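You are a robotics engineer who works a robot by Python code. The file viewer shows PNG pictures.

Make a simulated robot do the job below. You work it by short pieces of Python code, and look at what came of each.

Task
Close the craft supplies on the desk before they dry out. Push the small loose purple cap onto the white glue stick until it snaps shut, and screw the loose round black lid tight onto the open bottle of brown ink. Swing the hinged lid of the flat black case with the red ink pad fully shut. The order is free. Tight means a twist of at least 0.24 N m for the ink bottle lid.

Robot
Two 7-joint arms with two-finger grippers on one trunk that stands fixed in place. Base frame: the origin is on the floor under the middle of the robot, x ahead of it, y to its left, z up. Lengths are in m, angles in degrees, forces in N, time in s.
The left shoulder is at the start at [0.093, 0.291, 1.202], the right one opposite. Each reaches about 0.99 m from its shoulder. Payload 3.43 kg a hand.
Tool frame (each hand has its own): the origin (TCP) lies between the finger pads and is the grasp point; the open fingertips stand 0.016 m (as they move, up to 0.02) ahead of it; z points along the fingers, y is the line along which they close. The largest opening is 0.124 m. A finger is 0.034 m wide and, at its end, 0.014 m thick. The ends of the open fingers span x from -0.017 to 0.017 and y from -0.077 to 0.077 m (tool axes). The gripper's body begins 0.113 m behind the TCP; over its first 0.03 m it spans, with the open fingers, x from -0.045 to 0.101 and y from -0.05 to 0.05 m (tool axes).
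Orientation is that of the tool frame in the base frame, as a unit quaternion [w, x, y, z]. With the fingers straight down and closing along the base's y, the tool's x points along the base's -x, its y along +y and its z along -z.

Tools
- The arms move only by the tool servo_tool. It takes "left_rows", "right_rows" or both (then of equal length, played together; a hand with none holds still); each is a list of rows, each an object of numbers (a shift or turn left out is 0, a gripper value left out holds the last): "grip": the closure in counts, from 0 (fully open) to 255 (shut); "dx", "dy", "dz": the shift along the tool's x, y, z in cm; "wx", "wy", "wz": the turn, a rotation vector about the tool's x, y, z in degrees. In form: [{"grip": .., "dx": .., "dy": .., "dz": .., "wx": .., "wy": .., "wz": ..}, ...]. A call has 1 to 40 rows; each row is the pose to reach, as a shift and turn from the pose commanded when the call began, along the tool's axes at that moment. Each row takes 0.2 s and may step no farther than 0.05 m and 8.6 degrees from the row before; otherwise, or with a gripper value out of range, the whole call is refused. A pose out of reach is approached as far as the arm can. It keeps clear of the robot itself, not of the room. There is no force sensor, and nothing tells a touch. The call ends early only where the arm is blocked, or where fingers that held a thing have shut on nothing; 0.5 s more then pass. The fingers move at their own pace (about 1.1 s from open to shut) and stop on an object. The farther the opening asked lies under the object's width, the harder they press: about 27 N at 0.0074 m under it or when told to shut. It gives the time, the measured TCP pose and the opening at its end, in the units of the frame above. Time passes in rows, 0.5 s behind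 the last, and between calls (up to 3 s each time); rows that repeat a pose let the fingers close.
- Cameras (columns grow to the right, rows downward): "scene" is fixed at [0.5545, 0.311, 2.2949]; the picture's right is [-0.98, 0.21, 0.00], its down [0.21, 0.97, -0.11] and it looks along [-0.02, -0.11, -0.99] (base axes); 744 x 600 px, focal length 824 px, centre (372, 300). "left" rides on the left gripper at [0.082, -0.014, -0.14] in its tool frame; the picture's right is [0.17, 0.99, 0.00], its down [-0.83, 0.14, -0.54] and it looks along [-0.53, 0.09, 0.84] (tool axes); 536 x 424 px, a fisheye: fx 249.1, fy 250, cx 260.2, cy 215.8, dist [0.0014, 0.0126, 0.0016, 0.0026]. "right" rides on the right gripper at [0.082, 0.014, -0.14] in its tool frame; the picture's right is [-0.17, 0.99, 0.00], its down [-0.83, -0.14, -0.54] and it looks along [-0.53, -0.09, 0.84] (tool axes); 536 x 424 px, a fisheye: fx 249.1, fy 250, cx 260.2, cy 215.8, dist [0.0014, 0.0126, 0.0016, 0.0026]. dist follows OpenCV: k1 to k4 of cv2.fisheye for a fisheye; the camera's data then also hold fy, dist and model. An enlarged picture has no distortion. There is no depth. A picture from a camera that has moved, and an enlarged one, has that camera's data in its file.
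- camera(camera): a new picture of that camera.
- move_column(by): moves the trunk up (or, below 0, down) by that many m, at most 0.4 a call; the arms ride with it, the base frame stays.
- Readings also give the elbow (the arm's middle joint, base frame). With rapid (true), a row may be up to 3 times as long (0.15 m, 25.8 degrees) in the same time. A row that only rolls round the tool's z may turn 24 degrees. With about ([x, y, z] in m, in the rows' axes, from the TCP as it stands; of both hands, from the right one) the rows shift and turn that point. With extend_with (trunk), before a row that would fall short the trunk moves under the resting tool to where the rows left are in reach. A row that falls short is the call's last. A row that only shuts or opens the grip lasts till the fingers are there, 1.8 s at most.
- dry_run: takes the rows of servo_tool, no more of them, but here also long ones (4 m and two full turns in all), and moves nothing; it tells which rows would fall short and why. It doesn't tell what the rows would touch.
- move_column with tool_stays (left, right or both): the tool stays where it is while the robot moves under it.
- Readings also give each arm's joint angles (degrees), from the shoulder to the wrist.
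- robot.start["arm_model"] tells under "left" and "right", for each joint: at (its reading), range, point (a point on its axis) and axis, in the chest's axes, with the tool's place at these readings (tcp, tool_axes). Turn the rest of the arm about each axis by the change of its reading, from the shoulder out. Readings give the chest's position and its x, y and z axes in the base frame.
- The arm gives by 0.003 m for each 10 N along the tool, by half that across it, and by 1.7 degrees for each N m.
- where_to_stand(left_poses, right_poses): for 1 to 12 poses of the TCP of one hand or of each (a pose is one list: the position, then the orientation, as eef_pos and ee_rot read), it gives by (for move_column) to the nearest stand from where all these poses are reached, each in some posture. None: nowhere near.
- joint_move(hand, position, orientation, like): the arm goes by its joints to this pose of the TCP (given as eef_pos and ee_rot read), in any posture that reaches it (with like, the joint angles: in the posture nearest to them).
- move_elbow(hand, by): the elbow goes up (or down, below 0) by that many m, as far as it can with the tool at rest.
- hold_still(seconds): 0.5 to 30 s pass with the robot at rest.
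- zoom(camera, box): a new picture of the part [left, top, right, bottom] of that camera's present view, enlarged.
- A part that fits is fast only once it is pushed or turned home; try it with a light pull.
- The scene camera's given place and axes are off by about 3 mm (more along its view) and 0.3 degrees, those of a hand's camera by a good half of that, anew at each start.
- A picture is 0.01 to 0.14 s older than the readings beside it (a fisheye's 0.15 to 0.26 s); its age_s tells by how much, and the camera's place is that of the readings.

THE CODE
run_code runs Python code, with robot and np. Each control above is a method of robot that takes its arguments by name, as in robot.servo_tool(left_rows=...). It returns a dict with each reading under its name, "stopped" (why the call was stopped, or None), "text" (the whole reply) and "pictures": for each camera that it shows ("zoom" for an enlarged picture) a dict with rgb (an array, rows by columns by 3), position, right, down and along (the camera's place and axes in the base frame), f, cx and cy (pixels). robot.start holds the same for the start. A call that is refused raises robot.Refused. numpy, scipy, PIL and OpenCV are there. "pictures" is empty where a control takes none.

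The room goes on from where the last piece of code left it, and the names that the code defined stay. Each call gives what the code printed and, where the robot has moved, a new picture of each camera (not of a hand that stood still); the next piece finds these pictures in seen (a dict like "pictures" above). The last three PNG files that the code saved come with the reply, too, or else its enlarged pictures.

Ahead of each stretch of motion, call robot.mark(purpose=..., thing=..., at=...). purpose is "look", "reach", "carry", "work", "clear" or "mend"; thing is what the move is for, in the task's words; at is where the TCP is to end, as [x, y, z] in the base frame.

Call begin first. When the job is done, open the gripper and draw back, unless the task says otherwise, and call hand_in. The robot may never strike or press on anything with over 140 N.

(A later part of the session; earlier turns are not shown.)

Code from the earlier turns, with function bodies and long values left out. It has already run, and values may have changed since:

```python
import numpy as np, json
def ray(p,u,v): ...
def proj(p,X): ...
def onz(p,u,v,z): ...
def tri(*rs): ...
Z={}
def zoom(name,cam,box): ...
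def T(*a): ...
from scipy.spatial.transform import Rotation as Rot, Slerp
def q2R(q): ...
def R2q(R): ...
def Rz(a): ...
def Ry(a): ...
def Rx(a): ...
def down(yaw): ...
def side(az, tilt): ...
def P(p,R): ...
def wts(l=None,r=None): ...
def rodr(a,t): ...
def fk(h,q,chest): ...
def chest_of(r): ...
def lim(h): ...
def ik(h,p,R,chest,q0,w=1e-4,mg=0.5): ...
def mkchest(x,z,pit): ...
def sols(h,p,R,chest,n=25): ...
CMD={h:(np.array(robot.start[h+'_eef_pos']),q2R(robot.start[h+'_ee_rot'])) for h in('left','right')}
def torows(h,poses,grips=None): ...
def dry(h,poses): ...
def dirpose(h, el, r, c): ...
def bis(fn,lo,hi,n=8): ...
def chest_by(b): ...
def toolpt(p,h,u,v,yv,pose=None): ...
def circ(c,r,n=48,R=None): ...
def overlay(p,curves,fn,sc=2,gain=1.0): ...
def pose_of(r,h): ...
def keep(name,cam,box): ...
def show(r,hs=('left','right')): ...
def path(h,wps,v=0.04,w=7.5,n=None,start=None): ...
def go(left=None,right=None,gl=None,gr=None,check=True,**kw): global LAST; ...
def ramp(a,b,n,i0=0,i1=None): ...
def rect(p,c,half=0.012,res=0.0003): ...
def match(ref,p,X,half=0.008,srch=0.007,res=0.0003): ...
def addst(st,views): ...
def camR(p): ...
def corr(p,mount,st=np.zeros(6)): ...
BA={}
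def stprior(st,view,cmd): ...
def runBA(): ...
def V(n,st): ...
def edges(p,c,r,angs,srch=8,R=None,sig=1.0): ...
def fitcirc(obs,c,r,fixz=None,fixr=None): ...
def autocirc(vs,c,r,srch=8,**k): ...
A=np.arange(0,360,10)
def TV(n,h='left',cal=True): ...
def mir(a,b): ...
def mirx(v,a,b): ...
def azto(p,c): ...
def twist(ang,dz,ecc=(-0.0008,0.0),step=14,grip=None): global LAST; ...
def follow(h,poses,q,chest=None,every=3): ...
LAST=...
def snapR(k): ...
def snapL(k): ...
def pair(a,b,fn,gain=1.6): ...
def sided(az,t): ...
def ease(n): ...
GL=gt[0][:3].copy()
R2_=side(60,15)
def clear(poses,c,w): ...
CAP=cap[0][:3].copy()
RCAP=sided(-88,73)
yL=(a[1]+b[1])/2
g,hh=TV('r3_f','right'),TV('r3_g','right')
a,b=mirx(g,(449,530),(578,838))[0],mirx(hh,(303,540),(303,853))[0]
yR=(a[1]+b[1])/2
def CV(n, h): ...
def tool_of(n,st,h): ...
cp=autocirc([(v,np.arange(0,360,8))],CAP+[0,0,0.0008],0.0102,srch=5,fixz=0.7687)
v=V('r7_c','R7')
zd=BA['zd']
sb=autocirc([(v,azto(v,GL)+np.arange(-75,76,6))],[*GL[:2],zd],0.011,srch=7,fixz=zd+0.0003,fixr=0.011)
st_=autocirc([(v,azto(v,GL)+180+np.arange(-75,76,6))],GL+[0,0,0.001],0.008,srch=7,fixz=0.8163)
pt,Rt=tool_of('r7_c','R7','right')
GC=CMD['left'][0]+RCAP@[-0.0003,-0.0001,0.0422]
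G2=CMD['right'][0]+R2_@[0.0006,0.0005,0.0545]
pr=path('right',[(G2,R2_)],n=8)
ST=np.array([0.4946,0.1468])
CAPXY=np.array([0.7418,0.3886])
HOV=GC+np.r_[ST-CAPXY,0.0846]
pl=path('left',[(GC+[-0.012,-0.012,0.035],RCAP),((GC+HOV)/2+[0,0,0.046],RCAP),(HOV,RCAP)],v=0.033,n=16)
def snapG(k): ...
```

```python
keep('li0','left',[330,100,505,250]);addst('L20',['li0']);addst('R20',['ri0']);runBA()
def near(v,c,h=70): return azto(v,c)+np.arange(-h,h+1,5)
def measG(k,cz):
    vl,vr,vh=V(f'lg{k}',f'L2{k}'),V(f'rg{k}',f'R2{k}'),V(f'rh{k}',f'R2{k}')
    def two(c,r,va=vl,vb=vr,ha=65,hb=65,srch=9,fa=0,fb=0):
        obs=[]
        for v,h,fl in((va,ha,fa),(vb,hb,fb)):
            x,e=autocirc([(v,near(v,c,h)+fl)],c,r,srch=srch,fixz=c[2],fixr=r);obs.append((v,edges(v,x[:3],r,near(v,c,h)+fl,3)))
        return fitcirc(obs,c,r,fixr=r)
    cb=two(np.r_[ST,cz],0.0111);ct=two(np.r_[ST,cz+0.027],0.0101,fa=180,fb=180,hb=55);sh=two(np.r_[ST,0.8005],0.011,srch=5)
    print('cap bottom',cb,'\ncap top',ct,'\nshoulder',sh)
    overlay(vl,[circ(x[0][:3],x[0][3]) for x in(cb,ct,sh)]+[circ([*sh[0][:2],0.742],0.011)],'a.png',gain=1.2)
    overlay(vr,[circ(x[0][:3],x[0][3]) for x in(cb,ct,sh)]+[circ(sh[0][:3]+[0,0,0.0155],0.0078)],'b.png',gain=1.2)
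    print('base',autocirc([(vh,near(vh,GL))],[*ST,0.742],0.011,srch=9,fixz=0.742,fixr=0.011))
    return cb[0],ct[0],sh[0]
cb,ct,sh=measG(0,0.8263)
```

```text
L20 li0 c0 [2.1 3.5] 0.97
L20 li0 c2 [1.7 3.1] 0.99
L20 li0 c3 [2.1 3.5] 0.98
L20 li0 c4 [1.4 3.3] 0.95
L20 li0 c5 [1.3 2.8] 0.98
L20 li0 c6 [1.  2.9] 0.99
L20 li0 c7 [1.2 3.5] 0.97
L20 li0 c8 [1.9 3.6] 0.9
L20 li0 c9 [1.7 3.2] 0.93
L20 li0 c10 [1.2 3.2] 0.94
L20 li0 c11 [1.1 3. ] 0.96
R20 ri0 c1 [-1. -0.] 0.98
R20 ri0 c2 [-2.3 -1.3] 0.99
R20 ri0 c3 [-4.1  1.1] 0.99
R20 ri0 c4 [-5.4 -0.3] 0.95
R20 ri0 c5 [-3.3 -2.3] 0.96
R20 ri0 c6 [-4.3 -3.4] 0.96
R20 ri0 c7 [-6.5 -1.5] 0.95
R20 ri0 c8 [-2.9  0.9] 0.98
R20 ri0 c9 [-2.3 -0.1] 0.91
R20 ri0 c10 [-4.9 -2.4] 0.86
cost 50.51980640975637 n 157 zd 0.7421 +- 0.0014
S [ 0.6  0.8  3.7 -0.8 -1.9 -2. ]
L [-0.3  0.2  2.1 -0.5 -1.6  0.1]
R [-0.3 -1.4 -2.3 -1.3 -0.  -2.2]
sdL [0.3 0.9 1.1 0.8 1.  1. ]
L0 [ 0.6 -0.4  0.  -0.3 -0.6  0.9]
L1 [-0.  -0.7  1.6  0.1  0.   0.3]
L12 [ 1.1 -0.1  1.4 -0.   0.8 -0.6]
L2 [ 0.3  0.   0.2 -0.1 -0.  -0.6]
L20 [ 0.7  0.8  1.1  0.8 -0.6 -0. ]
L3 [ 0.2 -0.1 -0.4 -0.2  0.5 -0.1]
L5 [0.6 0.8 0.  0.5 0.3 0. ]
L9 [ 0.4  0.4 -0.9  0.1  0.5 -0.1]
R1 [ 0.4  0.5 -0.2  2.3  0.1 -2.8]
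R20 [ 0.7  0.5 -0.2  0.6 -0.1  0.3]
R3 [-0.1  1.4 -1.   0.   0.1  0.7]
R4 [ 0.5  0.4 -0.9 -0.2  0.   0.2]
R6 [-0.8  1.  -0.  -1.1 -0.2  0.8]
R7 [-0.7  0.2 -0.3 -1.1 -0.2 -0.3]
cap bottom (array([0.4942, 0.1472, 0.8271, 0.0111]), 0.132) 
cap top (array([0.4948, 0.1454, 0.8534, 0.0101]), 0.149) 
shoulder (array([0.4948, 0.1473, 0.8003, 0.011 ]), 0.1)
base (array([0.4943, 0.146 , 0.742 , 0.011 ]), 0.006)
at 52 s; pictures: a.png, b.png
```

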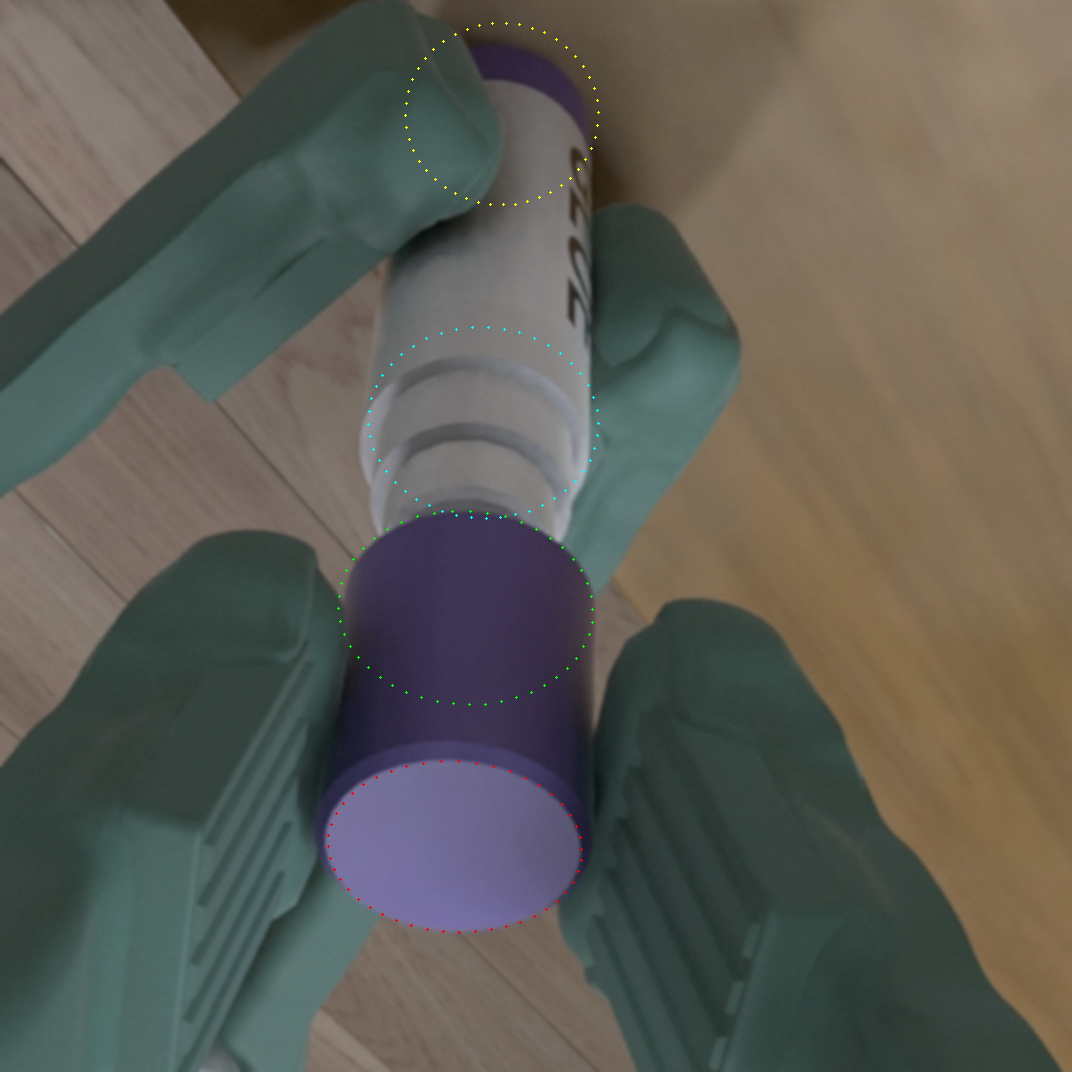

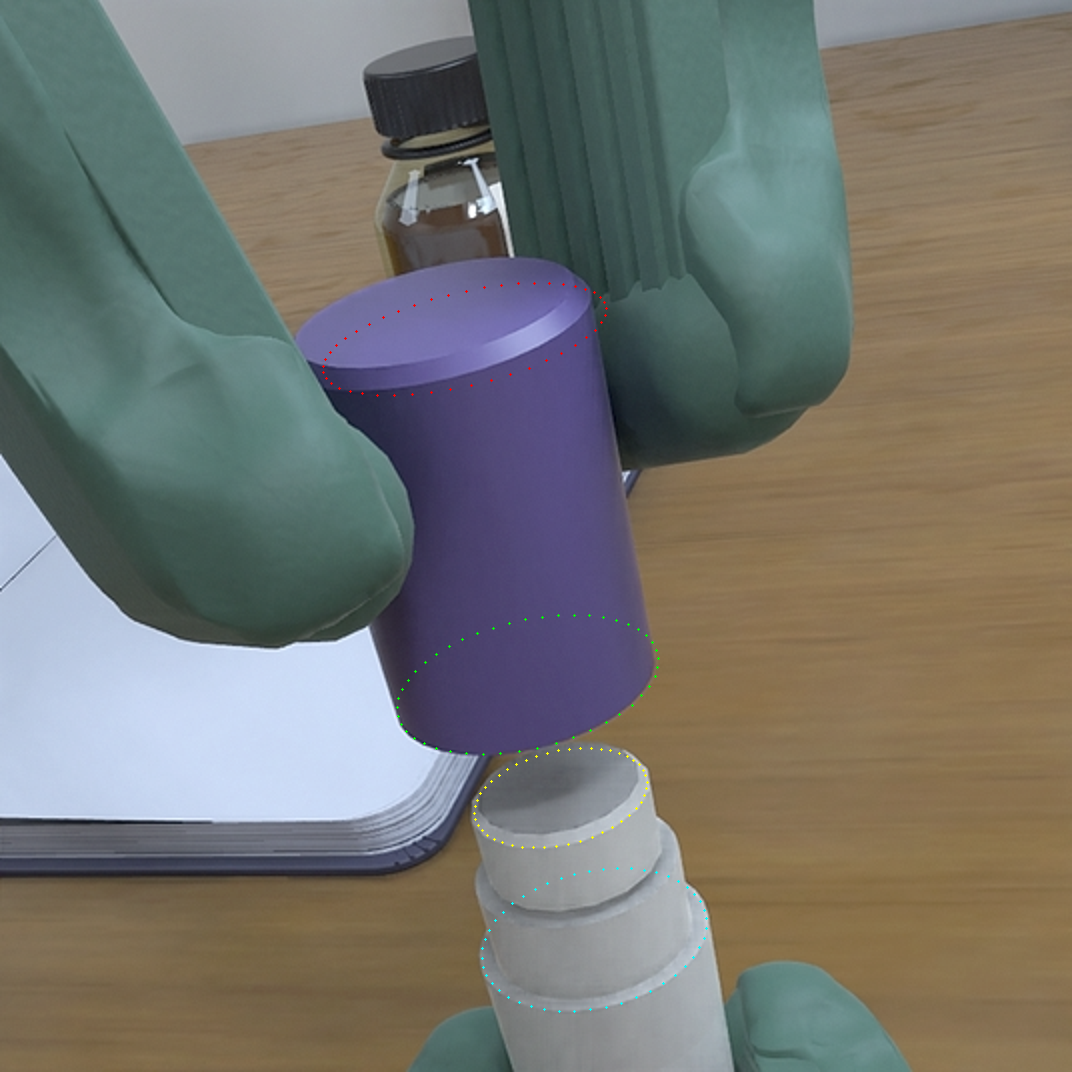

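```python
vl,vr=V('lg0','L20'),V('rg0','R20')
shl=np.array([(361,445),(368,410),(385,386),(420,364),(470,356),(520,366),(560,392),(582,425),(588,460)])/2
sh,e=fitcirc([(vl,shl),(vr,edges(vr,sh[:3],0.011,near(vr,sh[:3],60),3))],sh[:3],0.011,fixr=0.011);print('shoulder',sh,e)
ctr=np.array([(300,335),(330,305),(400,273),(500,258),(560,266),(577,284),(550,318),(480,348),(400,365),(340,365)])/2
ct,e=fitcirc([(vr,ctr),(vl,edges(vl,ct[:3],0.0101,A,3))],ct[:3],0.0101,fixr=0.0101);print('cap top',ct,e,'cap bottom',cb)
bl=np.array([(470,44),(500,42),(530,50),(560,68),(582,95),(591,125)])/2;vh=V('rh0','R20')
print('base',fitcirc([(vl,bl),(vh,edges(vh,np.array([0.4943,0.146,0.742]),0.011,near(vh,GL),3))],[0.4943,0.146,0.742],0.011,fixr=0.011))
overlay(vl,[circ(x[:3],x[3]) for x in(cb,ct,sh)],'a.png',gain=1.2,sc=1)
overlay(vr,[circ(x[:3],x[3]) for x in(cb,ct,sh)],'b.png',gain=1.2,sc=1)
```

```text
shoulder [0.494  0.1453 0.802  0.011 ] 0.047
cap top [0.4943 0.1472 0.855  0.0101] 0.087 cap bottom [0.4942 0.1472 0.8271 0.0111]
base (array([0.4941, 0.1454, 0.7428, 0.011 ]), 0.027)
at 52 s; pictures: a.png, b.png
```

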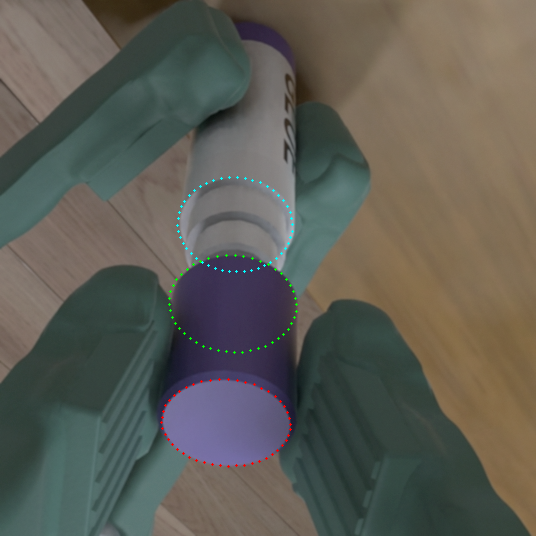

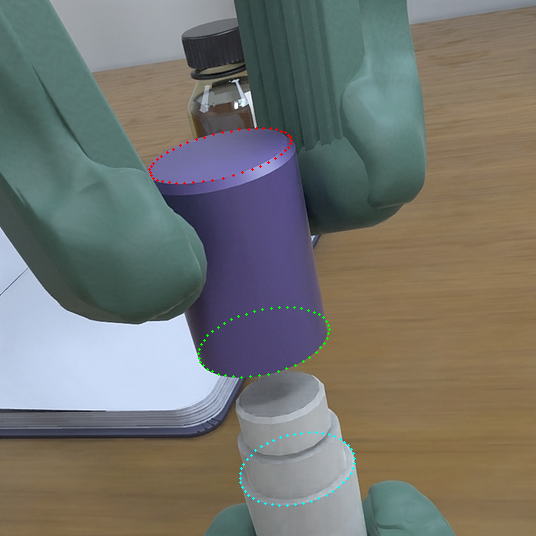

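```python
SEAT=CMD['left'][0]+[-0.0001,-0.0018,-0.0251]
robot.mark(purpose='work',thing='push the purple cap onto the glue stick',at=[float(a) for a in SEAT])
pl=path('left',[(SEAT+[0,0,0.016],RCAP),(SEAT,RCAP)],n=9)
r=go(left=pl);show(r,['right'])
snapG(1);pair('lg1','rg1','a.png',1.3)
```

```text
t 54.2 stopped None
left [0.495  0.1471 0.8309] err mm [ 0.5 -0.6  1.5] deg(tool) [ 0.16 -0.08  0.17] w 0.0218 [147.2, 40.1, -97.3, 127.5, -67.6, 12.7, 92.9] elb [0.4258, 0.5145, 1.1524]
chest [0.1068, -0.0004, 1.0772] 39.7
t 54.2 stopped None
right [0.4938 0.1438 0.7688] err mm [ 0.  -0.4 -0.7] deg(tool) [-0.28  0.    0.06] w 0.0194 [99.9, 21.5, -108.7, 122.2, 26.2, -41.6, -129.5] elb [0.4359, -0.404, 0.8721]
chest [0.1068, -0.0004, 1.0772] 39.7
L21 [[0.0, 0.0, 0.0], [1.7, -0.5, 0.6], [1.7, -0.5, 0.6]]
R21 [[0.0, 0.0, 0.0], [1.2, 1.4, -0.3], [1.2, 1.4, -0.3]]
at 54 s; pictures: scene, left, a.png
```

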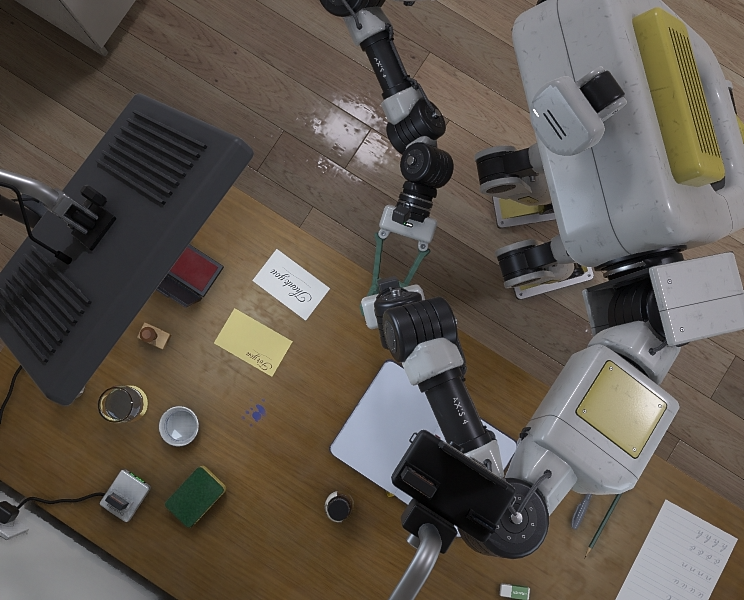

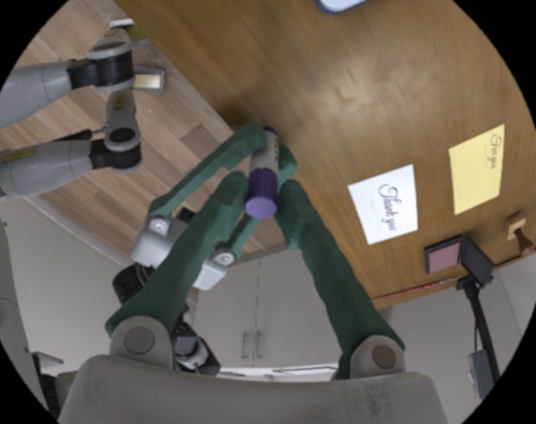

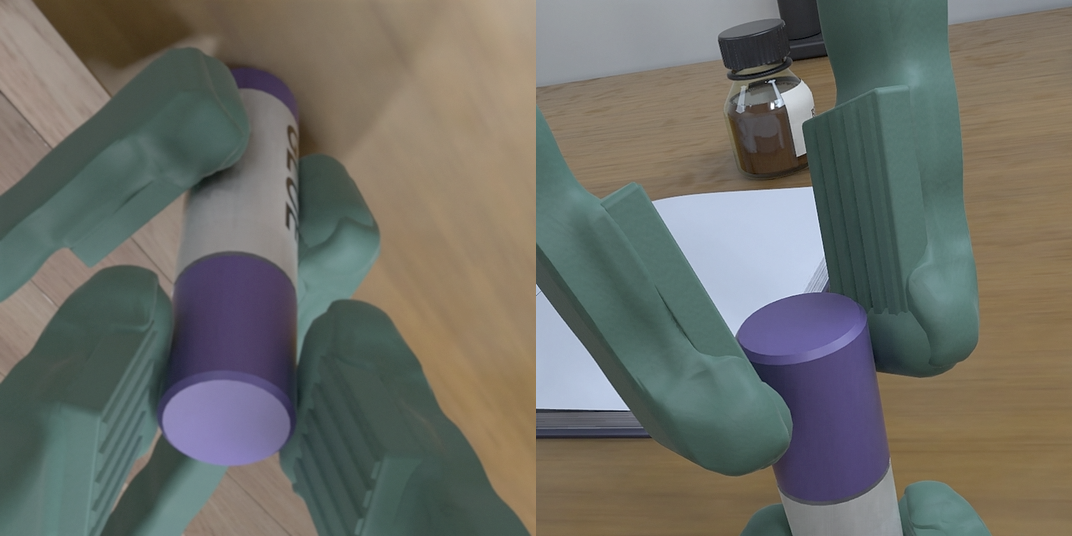

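```python
keep('rz1','right',[215,115,285,185])
robot.mark(purpose='work',thing='press the purple cap home on the glue stick',at=[float(a) for a in SEAT])
pl=path('left',[(SEAT+[0,-0.001,-0.007],RCAP)],n=6)
r=go(left=pl);show(r,['right'])
snapG(2);keep('rz2','right',[215,115,285,185]);pair('lg2','rg2','a.png',1.3);pair('rz1','rz2','b.png',1.3)
```

```text
t 55.5 stopped None
left [0.4951 0.1467 0.8298] err mm [0.6 0.  7.4] deg(tool) [ 0.15 -0.07  0.09] w 0.0218 [146.9, 40.0, -97.3, 127.3, -67.6, 12.6, 92.8] elb [0.4271, 0.5138, 1.1539]
chest [0.1054, -0.0008, 1.0777] 39.6
t 55.5 stopped None
right [0.4939 0.1435 0.7687] err mm [ 0.1 -0.7 -0.8] deg(tool) [-0.18  0.13  0.26] w 0.0194 [99.8, 21.6, -108.6, 122.0, 26.1, -41.5, -129.2] elb [0.4359, -0.404, 0.8721]
chest [0.1054, -0.0008, 1.0777] 39.6
L22 [[0.0, 0.0, 0.0], [1.4, 0.2, 0.8], [1.4, 0.2, 0.8]]
R22 [[0.0, 0.0, 0.0], [1.4, 1.0, -0.6], [1.4, 1.0, -0.6]]
at 56 s; pictures: scene, a.png, b.png
```

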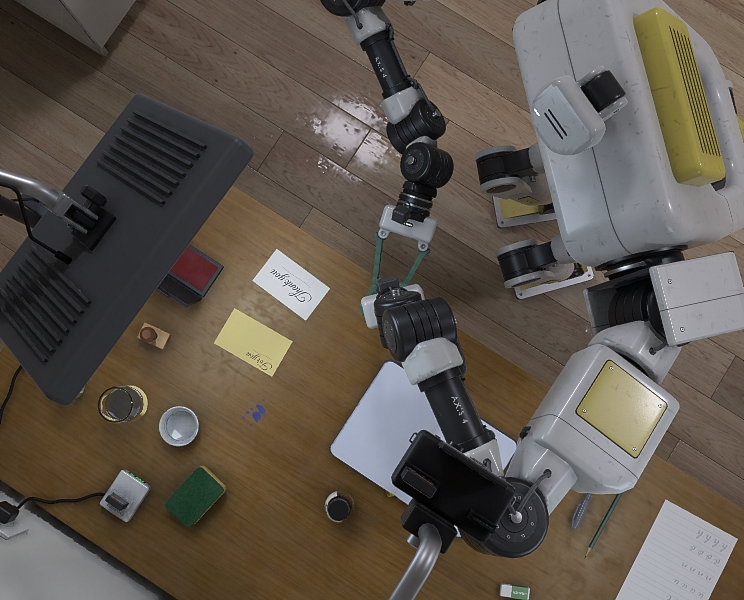

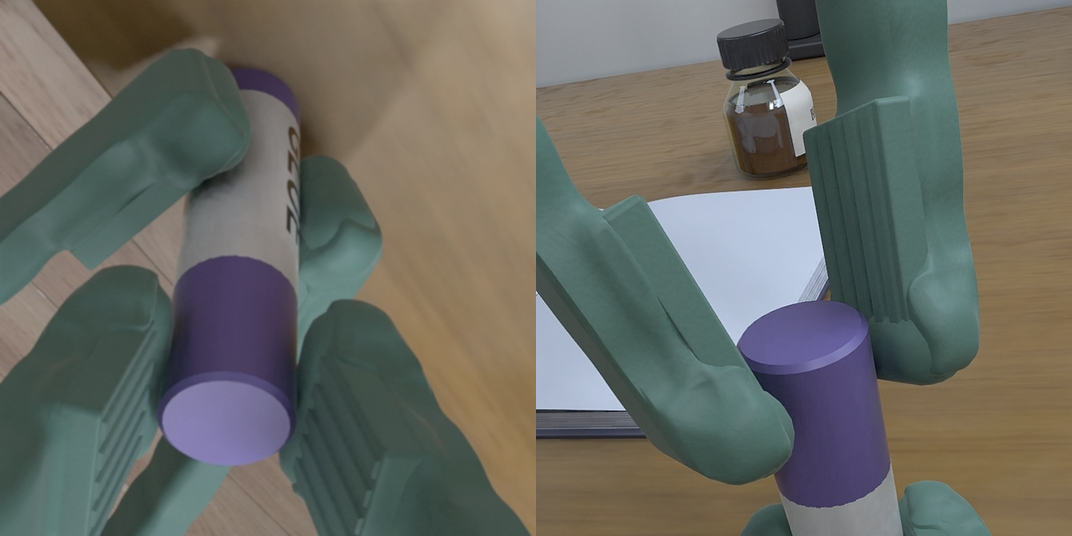

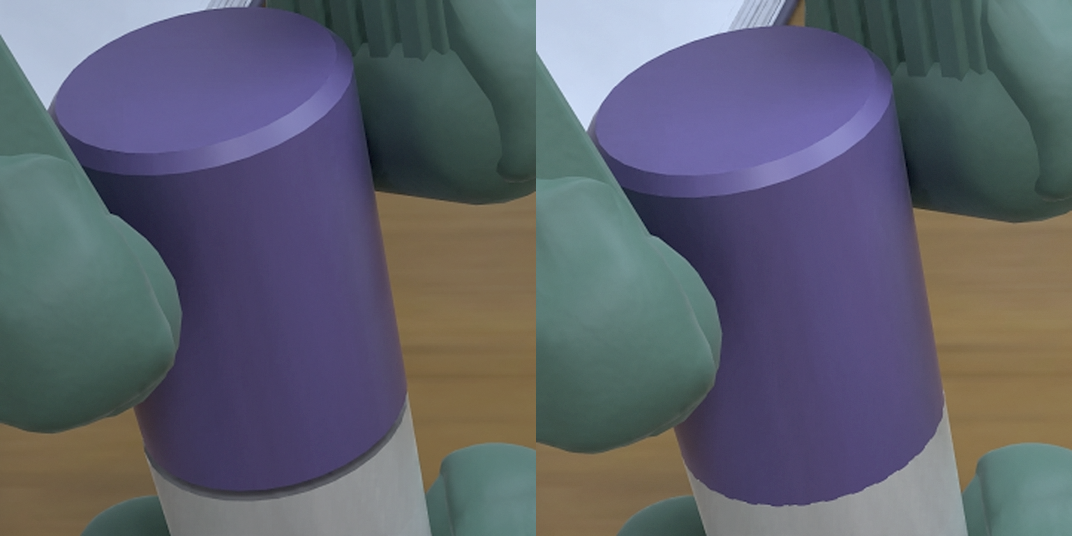

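```python
robot.mark(purpose='work',thing='light pull on the purple cap',at=[float(a) for a in SEAT+[0,0,0.0023]])
pl=path('left',[(SEAT+[0,0,0.0023],RCAP)],n=5)
r=go(left=pl);show(r,['right'])
keep('rz3','right',[215,115,285,185]);keep('rh3','right',[195,115,335,255]);pair('rz2','rz3','b.png',1.3);pair('rh2','rh3','a.png',1.3)
```

```text
t 56.8 stopped None
left [0.4941 0.148  0.8299] err mm [-0.4  0.3 -1.8] deg(tool) [0.07 0.01 0.11] w 0.0218 [147.0, 40.2, -97.0, 127.5, -67.9, 12.7, 93.0] elb [0.4252, 0.5153, 1.1541]
chest [0.1067, -0.0004, 1.0786] 39.7
t 56.8 stopped None
right [0.4932 0.1438 0.7696] err mm [-0.6 -0.4  0.1] deg(tool) [-0.08  0.01  0.22] w 0.0194 [99.9, 21.4, -108.6, 122.1, 26.1, -41.7, -129.4] elb [0.438, -0.4002, 0.8728]
chest [0.1067, -0.0004, 1.0786] 39.7
at 57 s; pictures: scene, b.png, a.png
```

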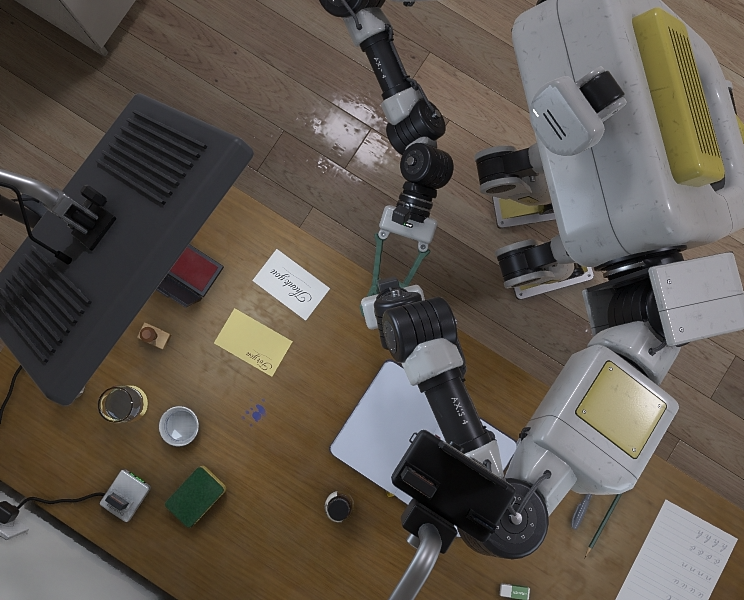

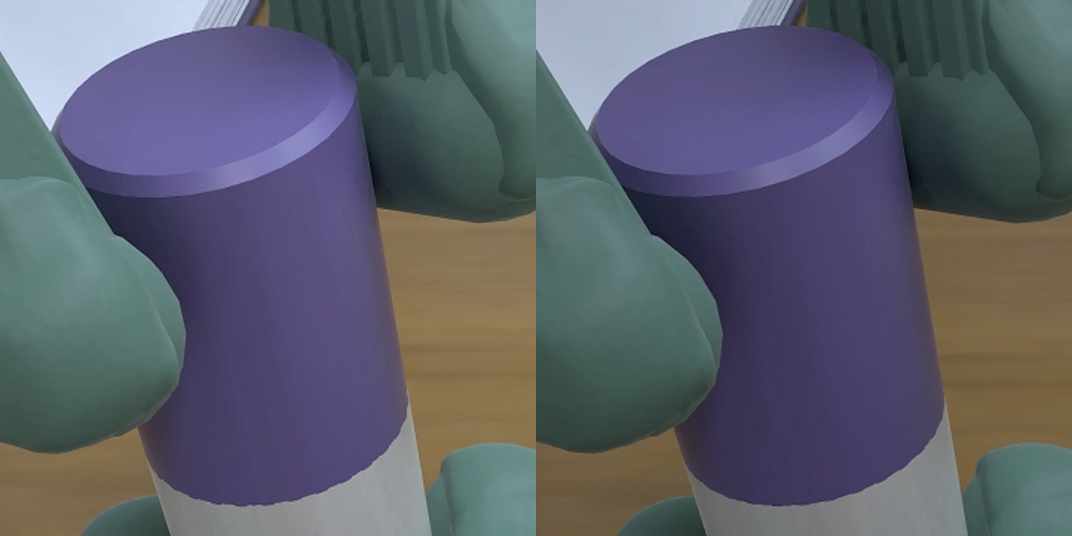

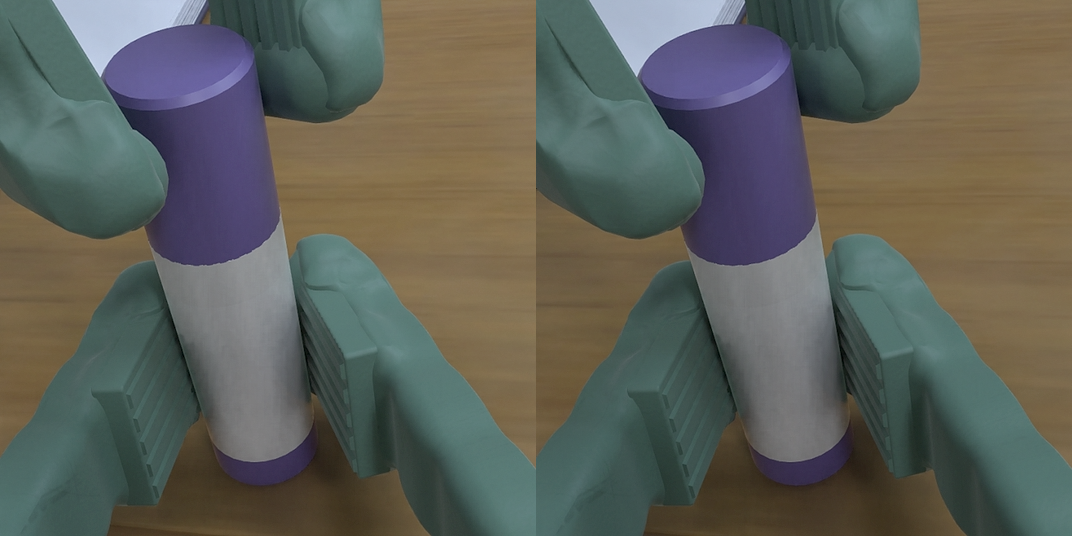

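```python
re,le,se,lf=V('r1_e','R1'),V('l9_e','L9'),V('s_pad','S'),V('l1_f','L1')
print('lid top near inner',T((re,85,213),(le,212,371),(lf,187,423)))
print('lid top near outer',T((se,277,436),(le,202,359),(lf,207,447)))
print('lid top far inner',T((re,313,188),(le,479,236)))
print('lid bottom near inner',T((re,74,345),(se,358,387),(lf,322,376)))
print('tab near',T((re,164,191),(le,303,302),(se,191,386),(lf,86,456)))
print('tab far',T((re,227,184),(le,387,261)))
print('base front near',T((re,118,448),(le,131,516),(se,463,235),(lf,203,104)))
print('base front far',T((re,355,432),(le,271,460)))
print('base hinge near',T((re,76,353),(le,125,428),(se,366,381),(lf,322,370)))
print('base hinge far',T((re,281,334),(le,287,353)))
print('stamp',T((re,99,146),(se,81,569)))
overlay(Z['r3_e'],[],'a.png',gain=1.6);overlay(Z['l9_e'],[],'b.png',gain=1.6)
```

```text
lid top near inner (array([0.8473, 0.0927, 0.8195]), array([0.0007, 0.0023, 0.0019]))
lid top near outer (array([0.8528, 0.0955, 0.8145]), array([0.    , 0.0001, 0.0001]))
lid top far inner (array([0.9177, 0.0223, 0.8186]), array([0.0002, 0.0002]))
lid bottom near inner (array([0.8317, 0.0754, 0.7536]), array([0.0003, 0.0006, 0.0004]))
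tab near (array([0.8792, 0.0724, 0.8208]), array([0.0009, 0.0008, 0.0008, 0.0003]))
tab far (array([0.8993, 0.0522, 0.821 ]), array([0.0003, 0.0003]))
base front near (array([0.7824, 0.0261, 0.7508]), array([0.0002, 0.001 , 0.0006, 0.0006]))
base front far (array([ 0.8512, -0.0436,  0.7519]), array([0.0002, 0.0002]))
base hinge near (array([0.8305, 0.0733, 0.7498]), array([0.0003, 0.0016, 0.0017, 0.0006]))
base hinge far (array([0.8998, 0.0029, 0.7508]), array([0.001, 0.001]))
stamp (array([0.9324, 0.1278, 0.8084]), array([0.0007, 0.0007]))
at 57 s; pictures: a.png, b.png
```

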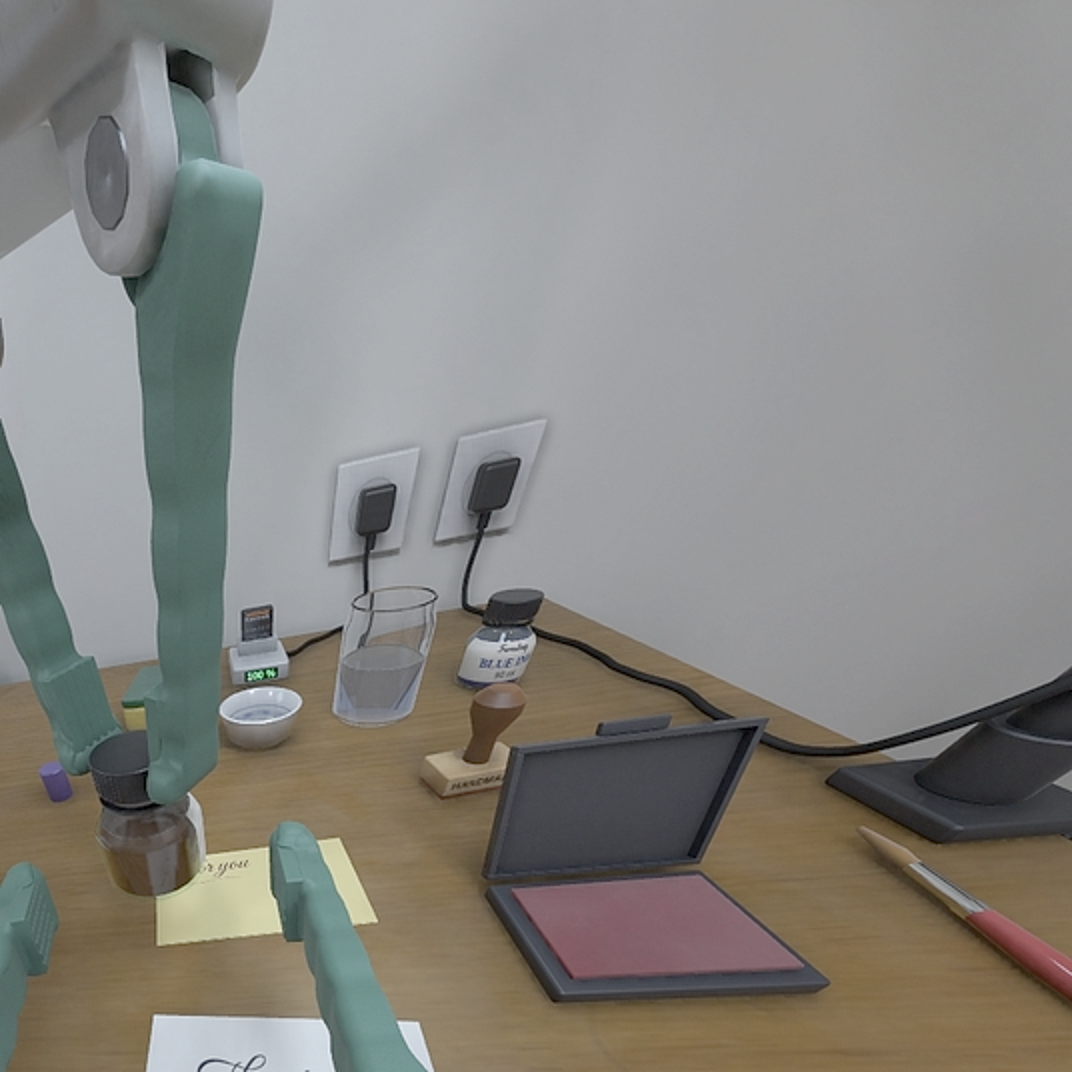

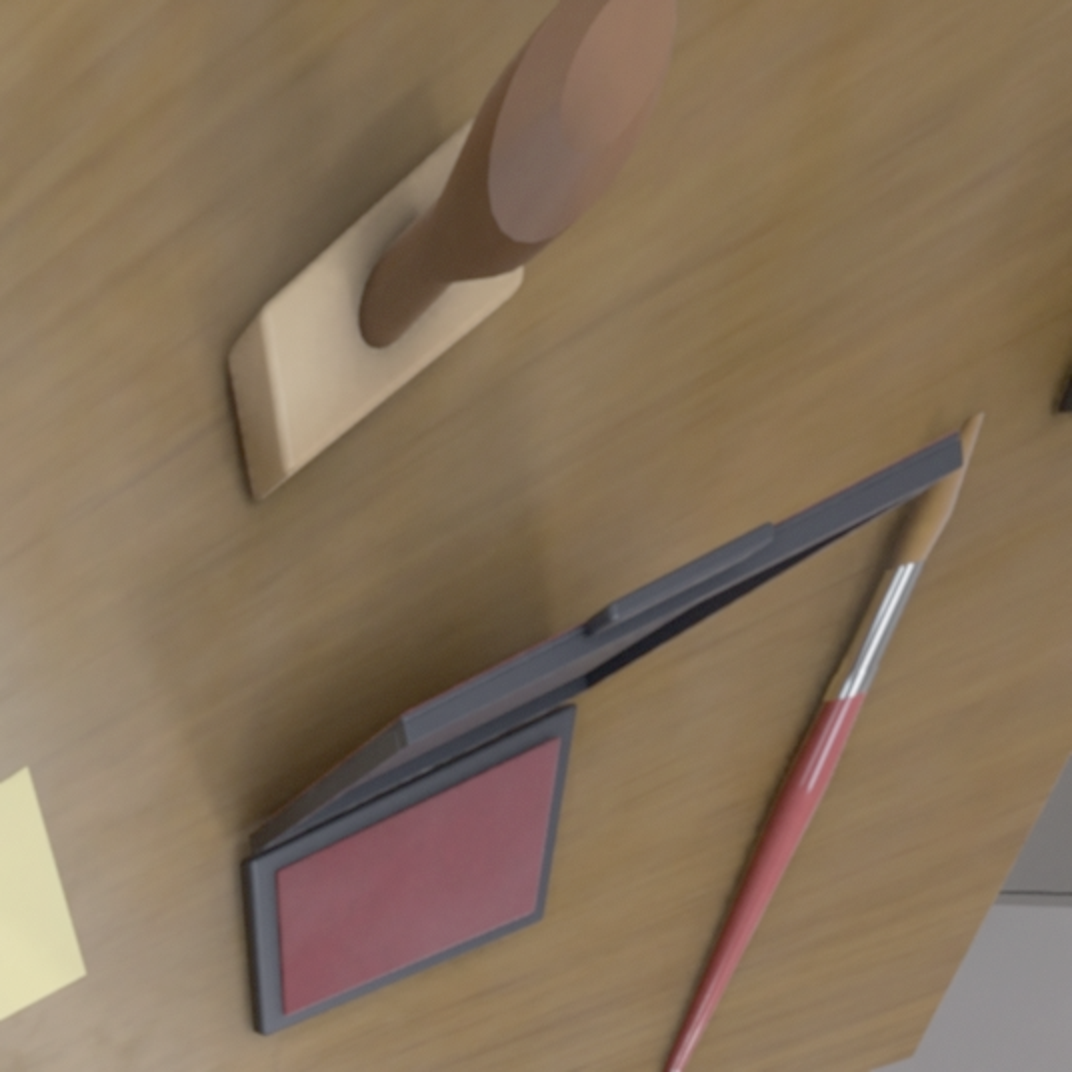

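```python
H=np.array([0.8660,0.0395,0.7515]);fd=np.array([-0.711,-0.703,0]);fd/=np.linalg.norm(fd);up=np.array([0,0,1.]);hd=np.array([-fd[1],fd[0],0])
RP=sided(-45.3,56)
def tcpS(a,b): return H+a*fd+b*up-0.007*fd-RP@[0.010,0,0.010]
P0=tcpS(-0.054,0.053)
arc=[(tcpS(0.0605*np.cos(np.radians(a)),0.0605*np.sin(np.radians(a))),RP) for a in (105,90,75,60,45,30,20,13.5)]
p0=CMD['left'][0]
pl=path('left',[(p0-0.038*RCAP[:,2],RCAP),([0.70,0.15,0.878],sided(-62,63)),(P0-0.05*RP[:,2],RP),(P0,RP)],v=0.032,n=21)
print(P0,hd,[np.round([(p-H)@fd,(p-H)@hd,p[2]],3).tolist() for p,R in pl])
t=dry('left',pl+arc);print(t)
back=path('right',[(CMD['right'][0]-0.11*R2_[:,2]+[0,0,0.02],R2_)],n=11)
pr=[CMD['right']]*10+back
if 'every row' in t:
    robot.mark(purpose='clear',thing='purple cap on the glue stick',at=[float(a) for a in p0-0.038*RCAP[:,2]])
    r=go(left=[(p0-[0,0,0.0015],RCAP),(p0-[0,0,0.0015],RCAP)],gl=[240,160])
    robot.mark(purpose='reach',thing='hinged lid of the ink pad case',at=[float(a) for a in P0])
    r=go(left=pl,right=pr,gl=ramp(160,250,21,5,12),gr=[240,240,240,228,218,210,200,180,150,120]+[120]*11)
    keep('r9_a','right',[205,90,325,210]);keep('r9_b','right',[410,50,536,176]);keep('l14_a','left',[130,90,350,310])
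```

```text
[0.9113 0.0805 0.8184] [ 0.7031 -0.7111  0.    ] [[0.186, -0.34, 0.84], [0.182, -0.345, 0.862], [0.179, -0.345, 0.87], [0.169, -0.334, 0.872], [0.152, -0.317, 0.874], [0.131, -0.294, 0.876], [0.106, -0.267, 0.877], [0.081, -0.24, 0.878], [0.057, -0.214, 0.878], [0.037, -0.192, 0.878], [0.019, -0.169, 0.878], [0.001, -0.144, 0.876], [-0.016, -0.117, 0.875], [-0.032, -0.091, 0.872], [-0.045, -0.066, 0.869], [-0.055, -0.043, 0.865], [-0.061, -0.025, 0.86], [-0.063, -0.01, 0.844], [-0.062, -0.002, 0.827], [-0.061, 0.002, 0.819], [-0.061, 0.003, 0.818]]
every row is in reach
t 57.7 stopped None
left [0.4942 0.1487 0.8288] err mm [-0.3  1.  -1.4] deg(tool) [0.07 0.01 0.11] w 0.0465 [146.9, 40.2, -97.0, 127.5, -67.9, 12.6, 93.0] elb [0.4252, 0.5153, 1.1541]
chest [0.1066, -0.0004, 1.0786] 39.7
t 62.3 stopped None
left [0.9115 0.0806 0.8203] err mm [0.2 0.1 1.9] deg(tool) [-0.14  0.16 -0.01] w 0.0019 [135.5, 3.1, -106.9, 31.7, -50.6, 23.6, 85.6] elb [0.5072, 0.2827, 1.0905]
right [0.4414 0.0519 0.8195] err mm [ 0.7 -0.3  1.6] deg(tool) [ 0.11 -0.15 -0.09] w 0.066 [99.8, 35.7, -111.0, 141.9, 31.6, -44.6, -140.0] elb [0.4007, -0.4885, 0.8897]
chest [0.1059, 0.0012, 1.0764] 39.7
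at 62 s; pictures: scene, right, left, 544_zoom.png, 545_zoom.png, 546_zoom.png
```

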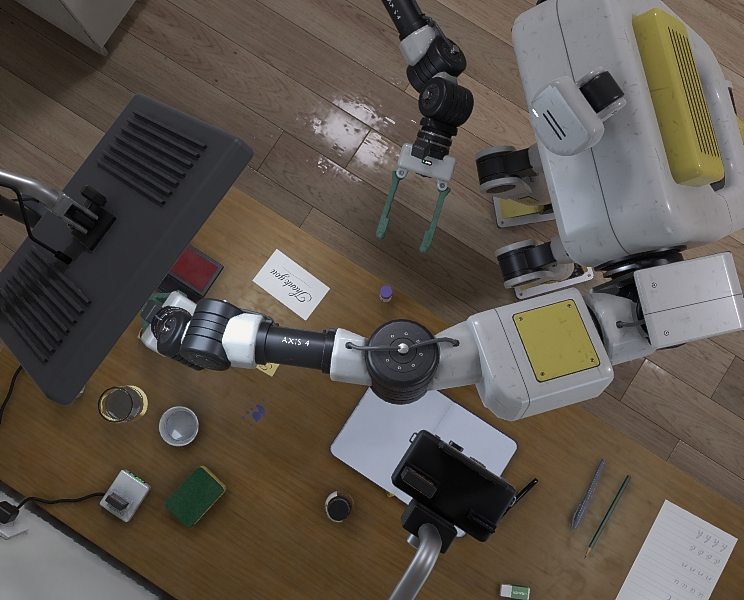

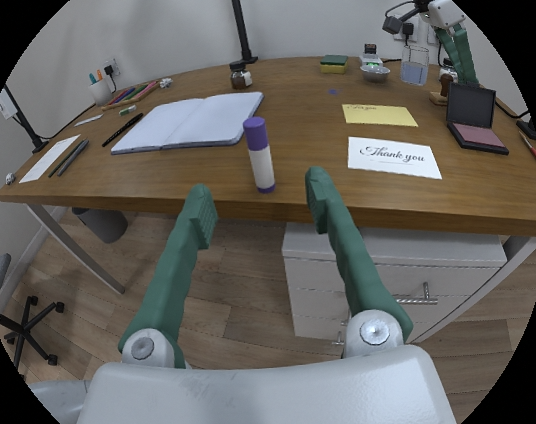

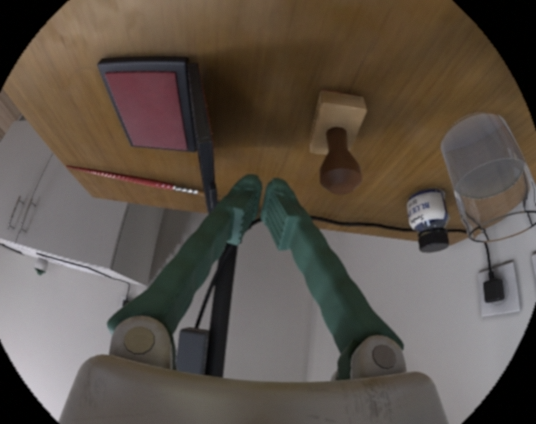

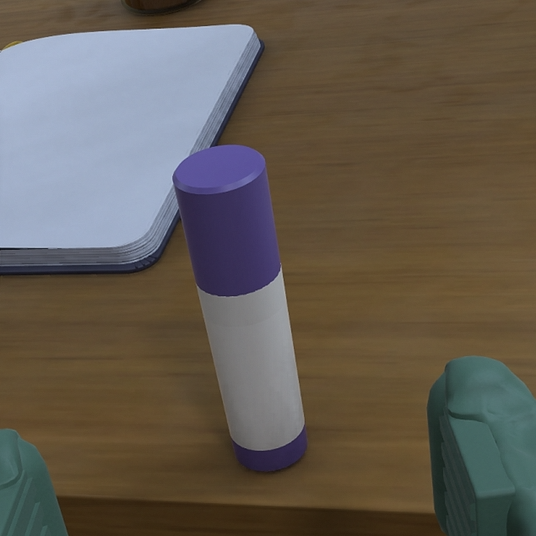

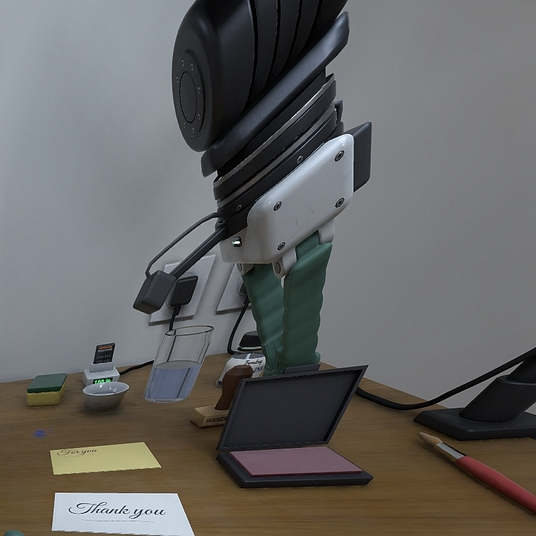

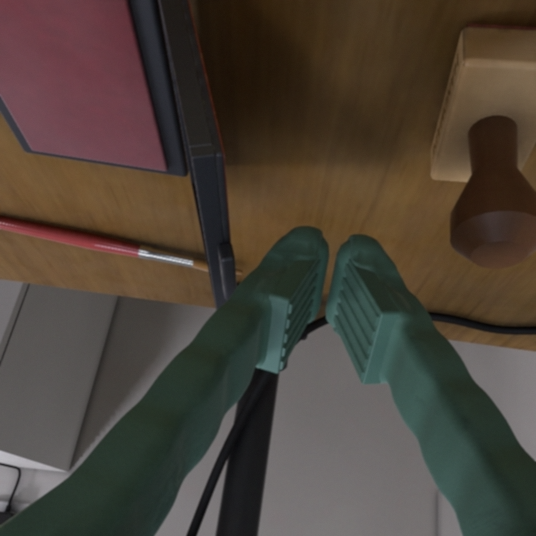

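```python
def pol(a,r=0.0605): return tcpS(r*np.cos(np.radians(a)),r*np.sin(np.radians(a)))
keep('r9_c','right',[435,75,525,165])
robot.mark(purpose='work',thing='swing the lid of the ink pad case shut',at=[float(a) for a in pol(13.5)])
pl=path('left',[(tcpS(-0.035,0.054),RP),(pol(105),RP),(pol(90),RP)],n=9)
r=go(left=pl)
keep('r10_c','right',[435,75,525,165]);keep('l15_a','left',[120,40,340,260]);pair('r9_c','r10_c','a.png',1.4);overlay(Z['l15_a'],[],'b.png',sc=1,gain=1.5)
```

```text
t 64.4 stopped None
left [0.8733 0.0425 0.8256] err mm [ 0.4 -0.  -0.3] deg(tool) [0.03 0.23 0.05] w 0.0019 [136.1, 8.3, -99.7, 49.7, -52.9, 11.0, 92.3] elb [0.507, 0.3155, 1.1011]
chest [0.1059, 0.0012, 1.0764] 39.7
at 64 s; pictures: scene, left, a.png, b.png
```

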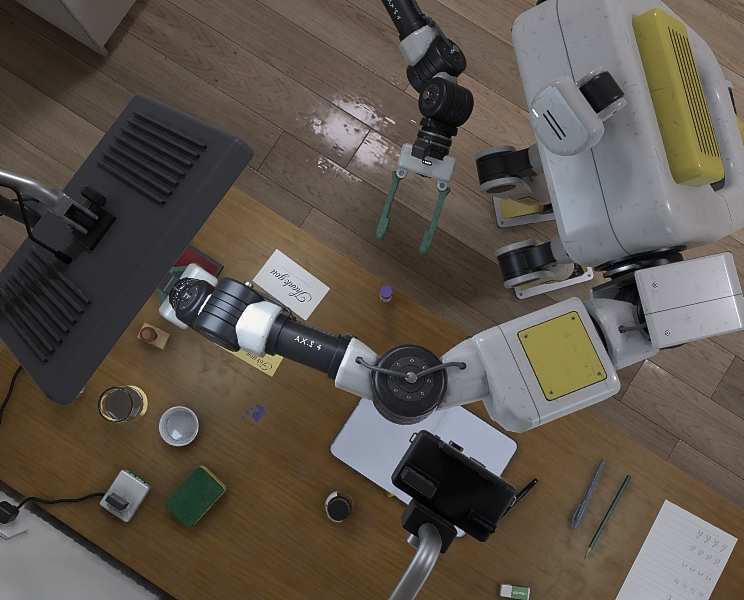

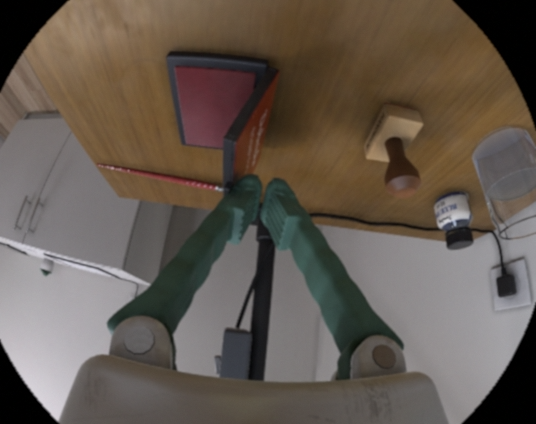

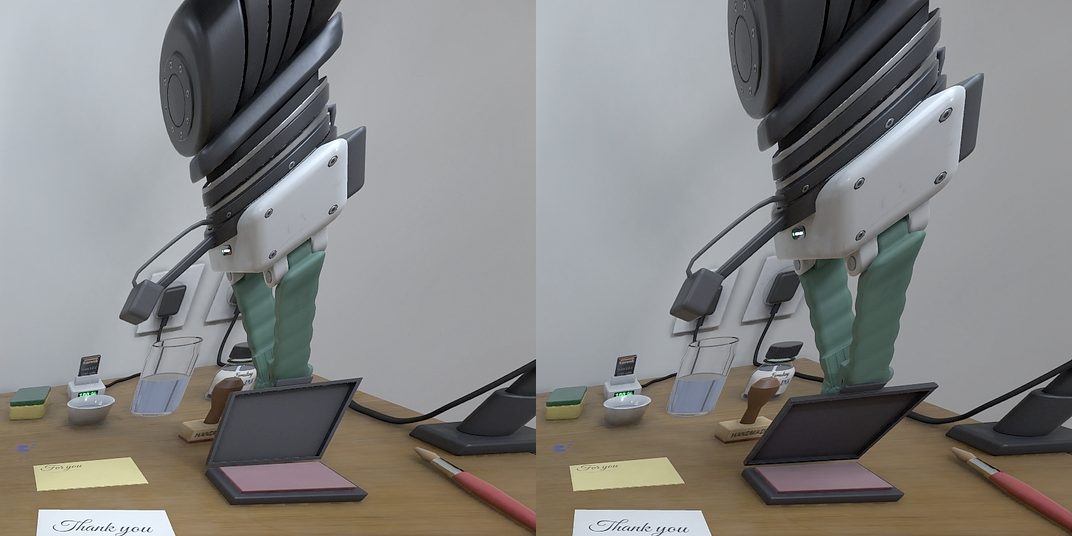

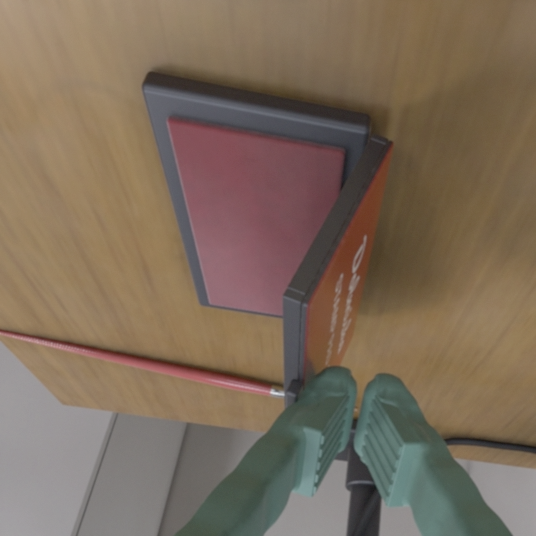

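```python
pl=path('left',[(pol(a),RP) for a in (78,66,54,42,30,20)]+[(tcpS(0.0585,0.0115),RP)],n=13)
r=go(left=pl)
def padpics(k):
    keep(f'rp{k}','right',[445,108,515,178]);keep(f'lp{k}','left',[215,50,385,220])
    overlay(Z[f'rp{k}'],[],'a.png',gain=1.6);overlay(Z[f'lp{k}'],[],'b.png',gain=1.6)
padpics(0)
```

```text
t 67.1 stopped None
left [0.8317 0.0028 0.7763] err mm [ 0.4  1.4 -0.6] deg(tool) [0.03 0.23 0.05] w 0.0019 [132.0, 9.4, -99.0, 61.0, -49.9, 1.5, 98.8] elb [0.5101, 0.3224, 1.0739]
chest [0.1058, 0.0012, 1.0766] 39.7
at 67 s; pictures: scene, left, a.png, b.png
```

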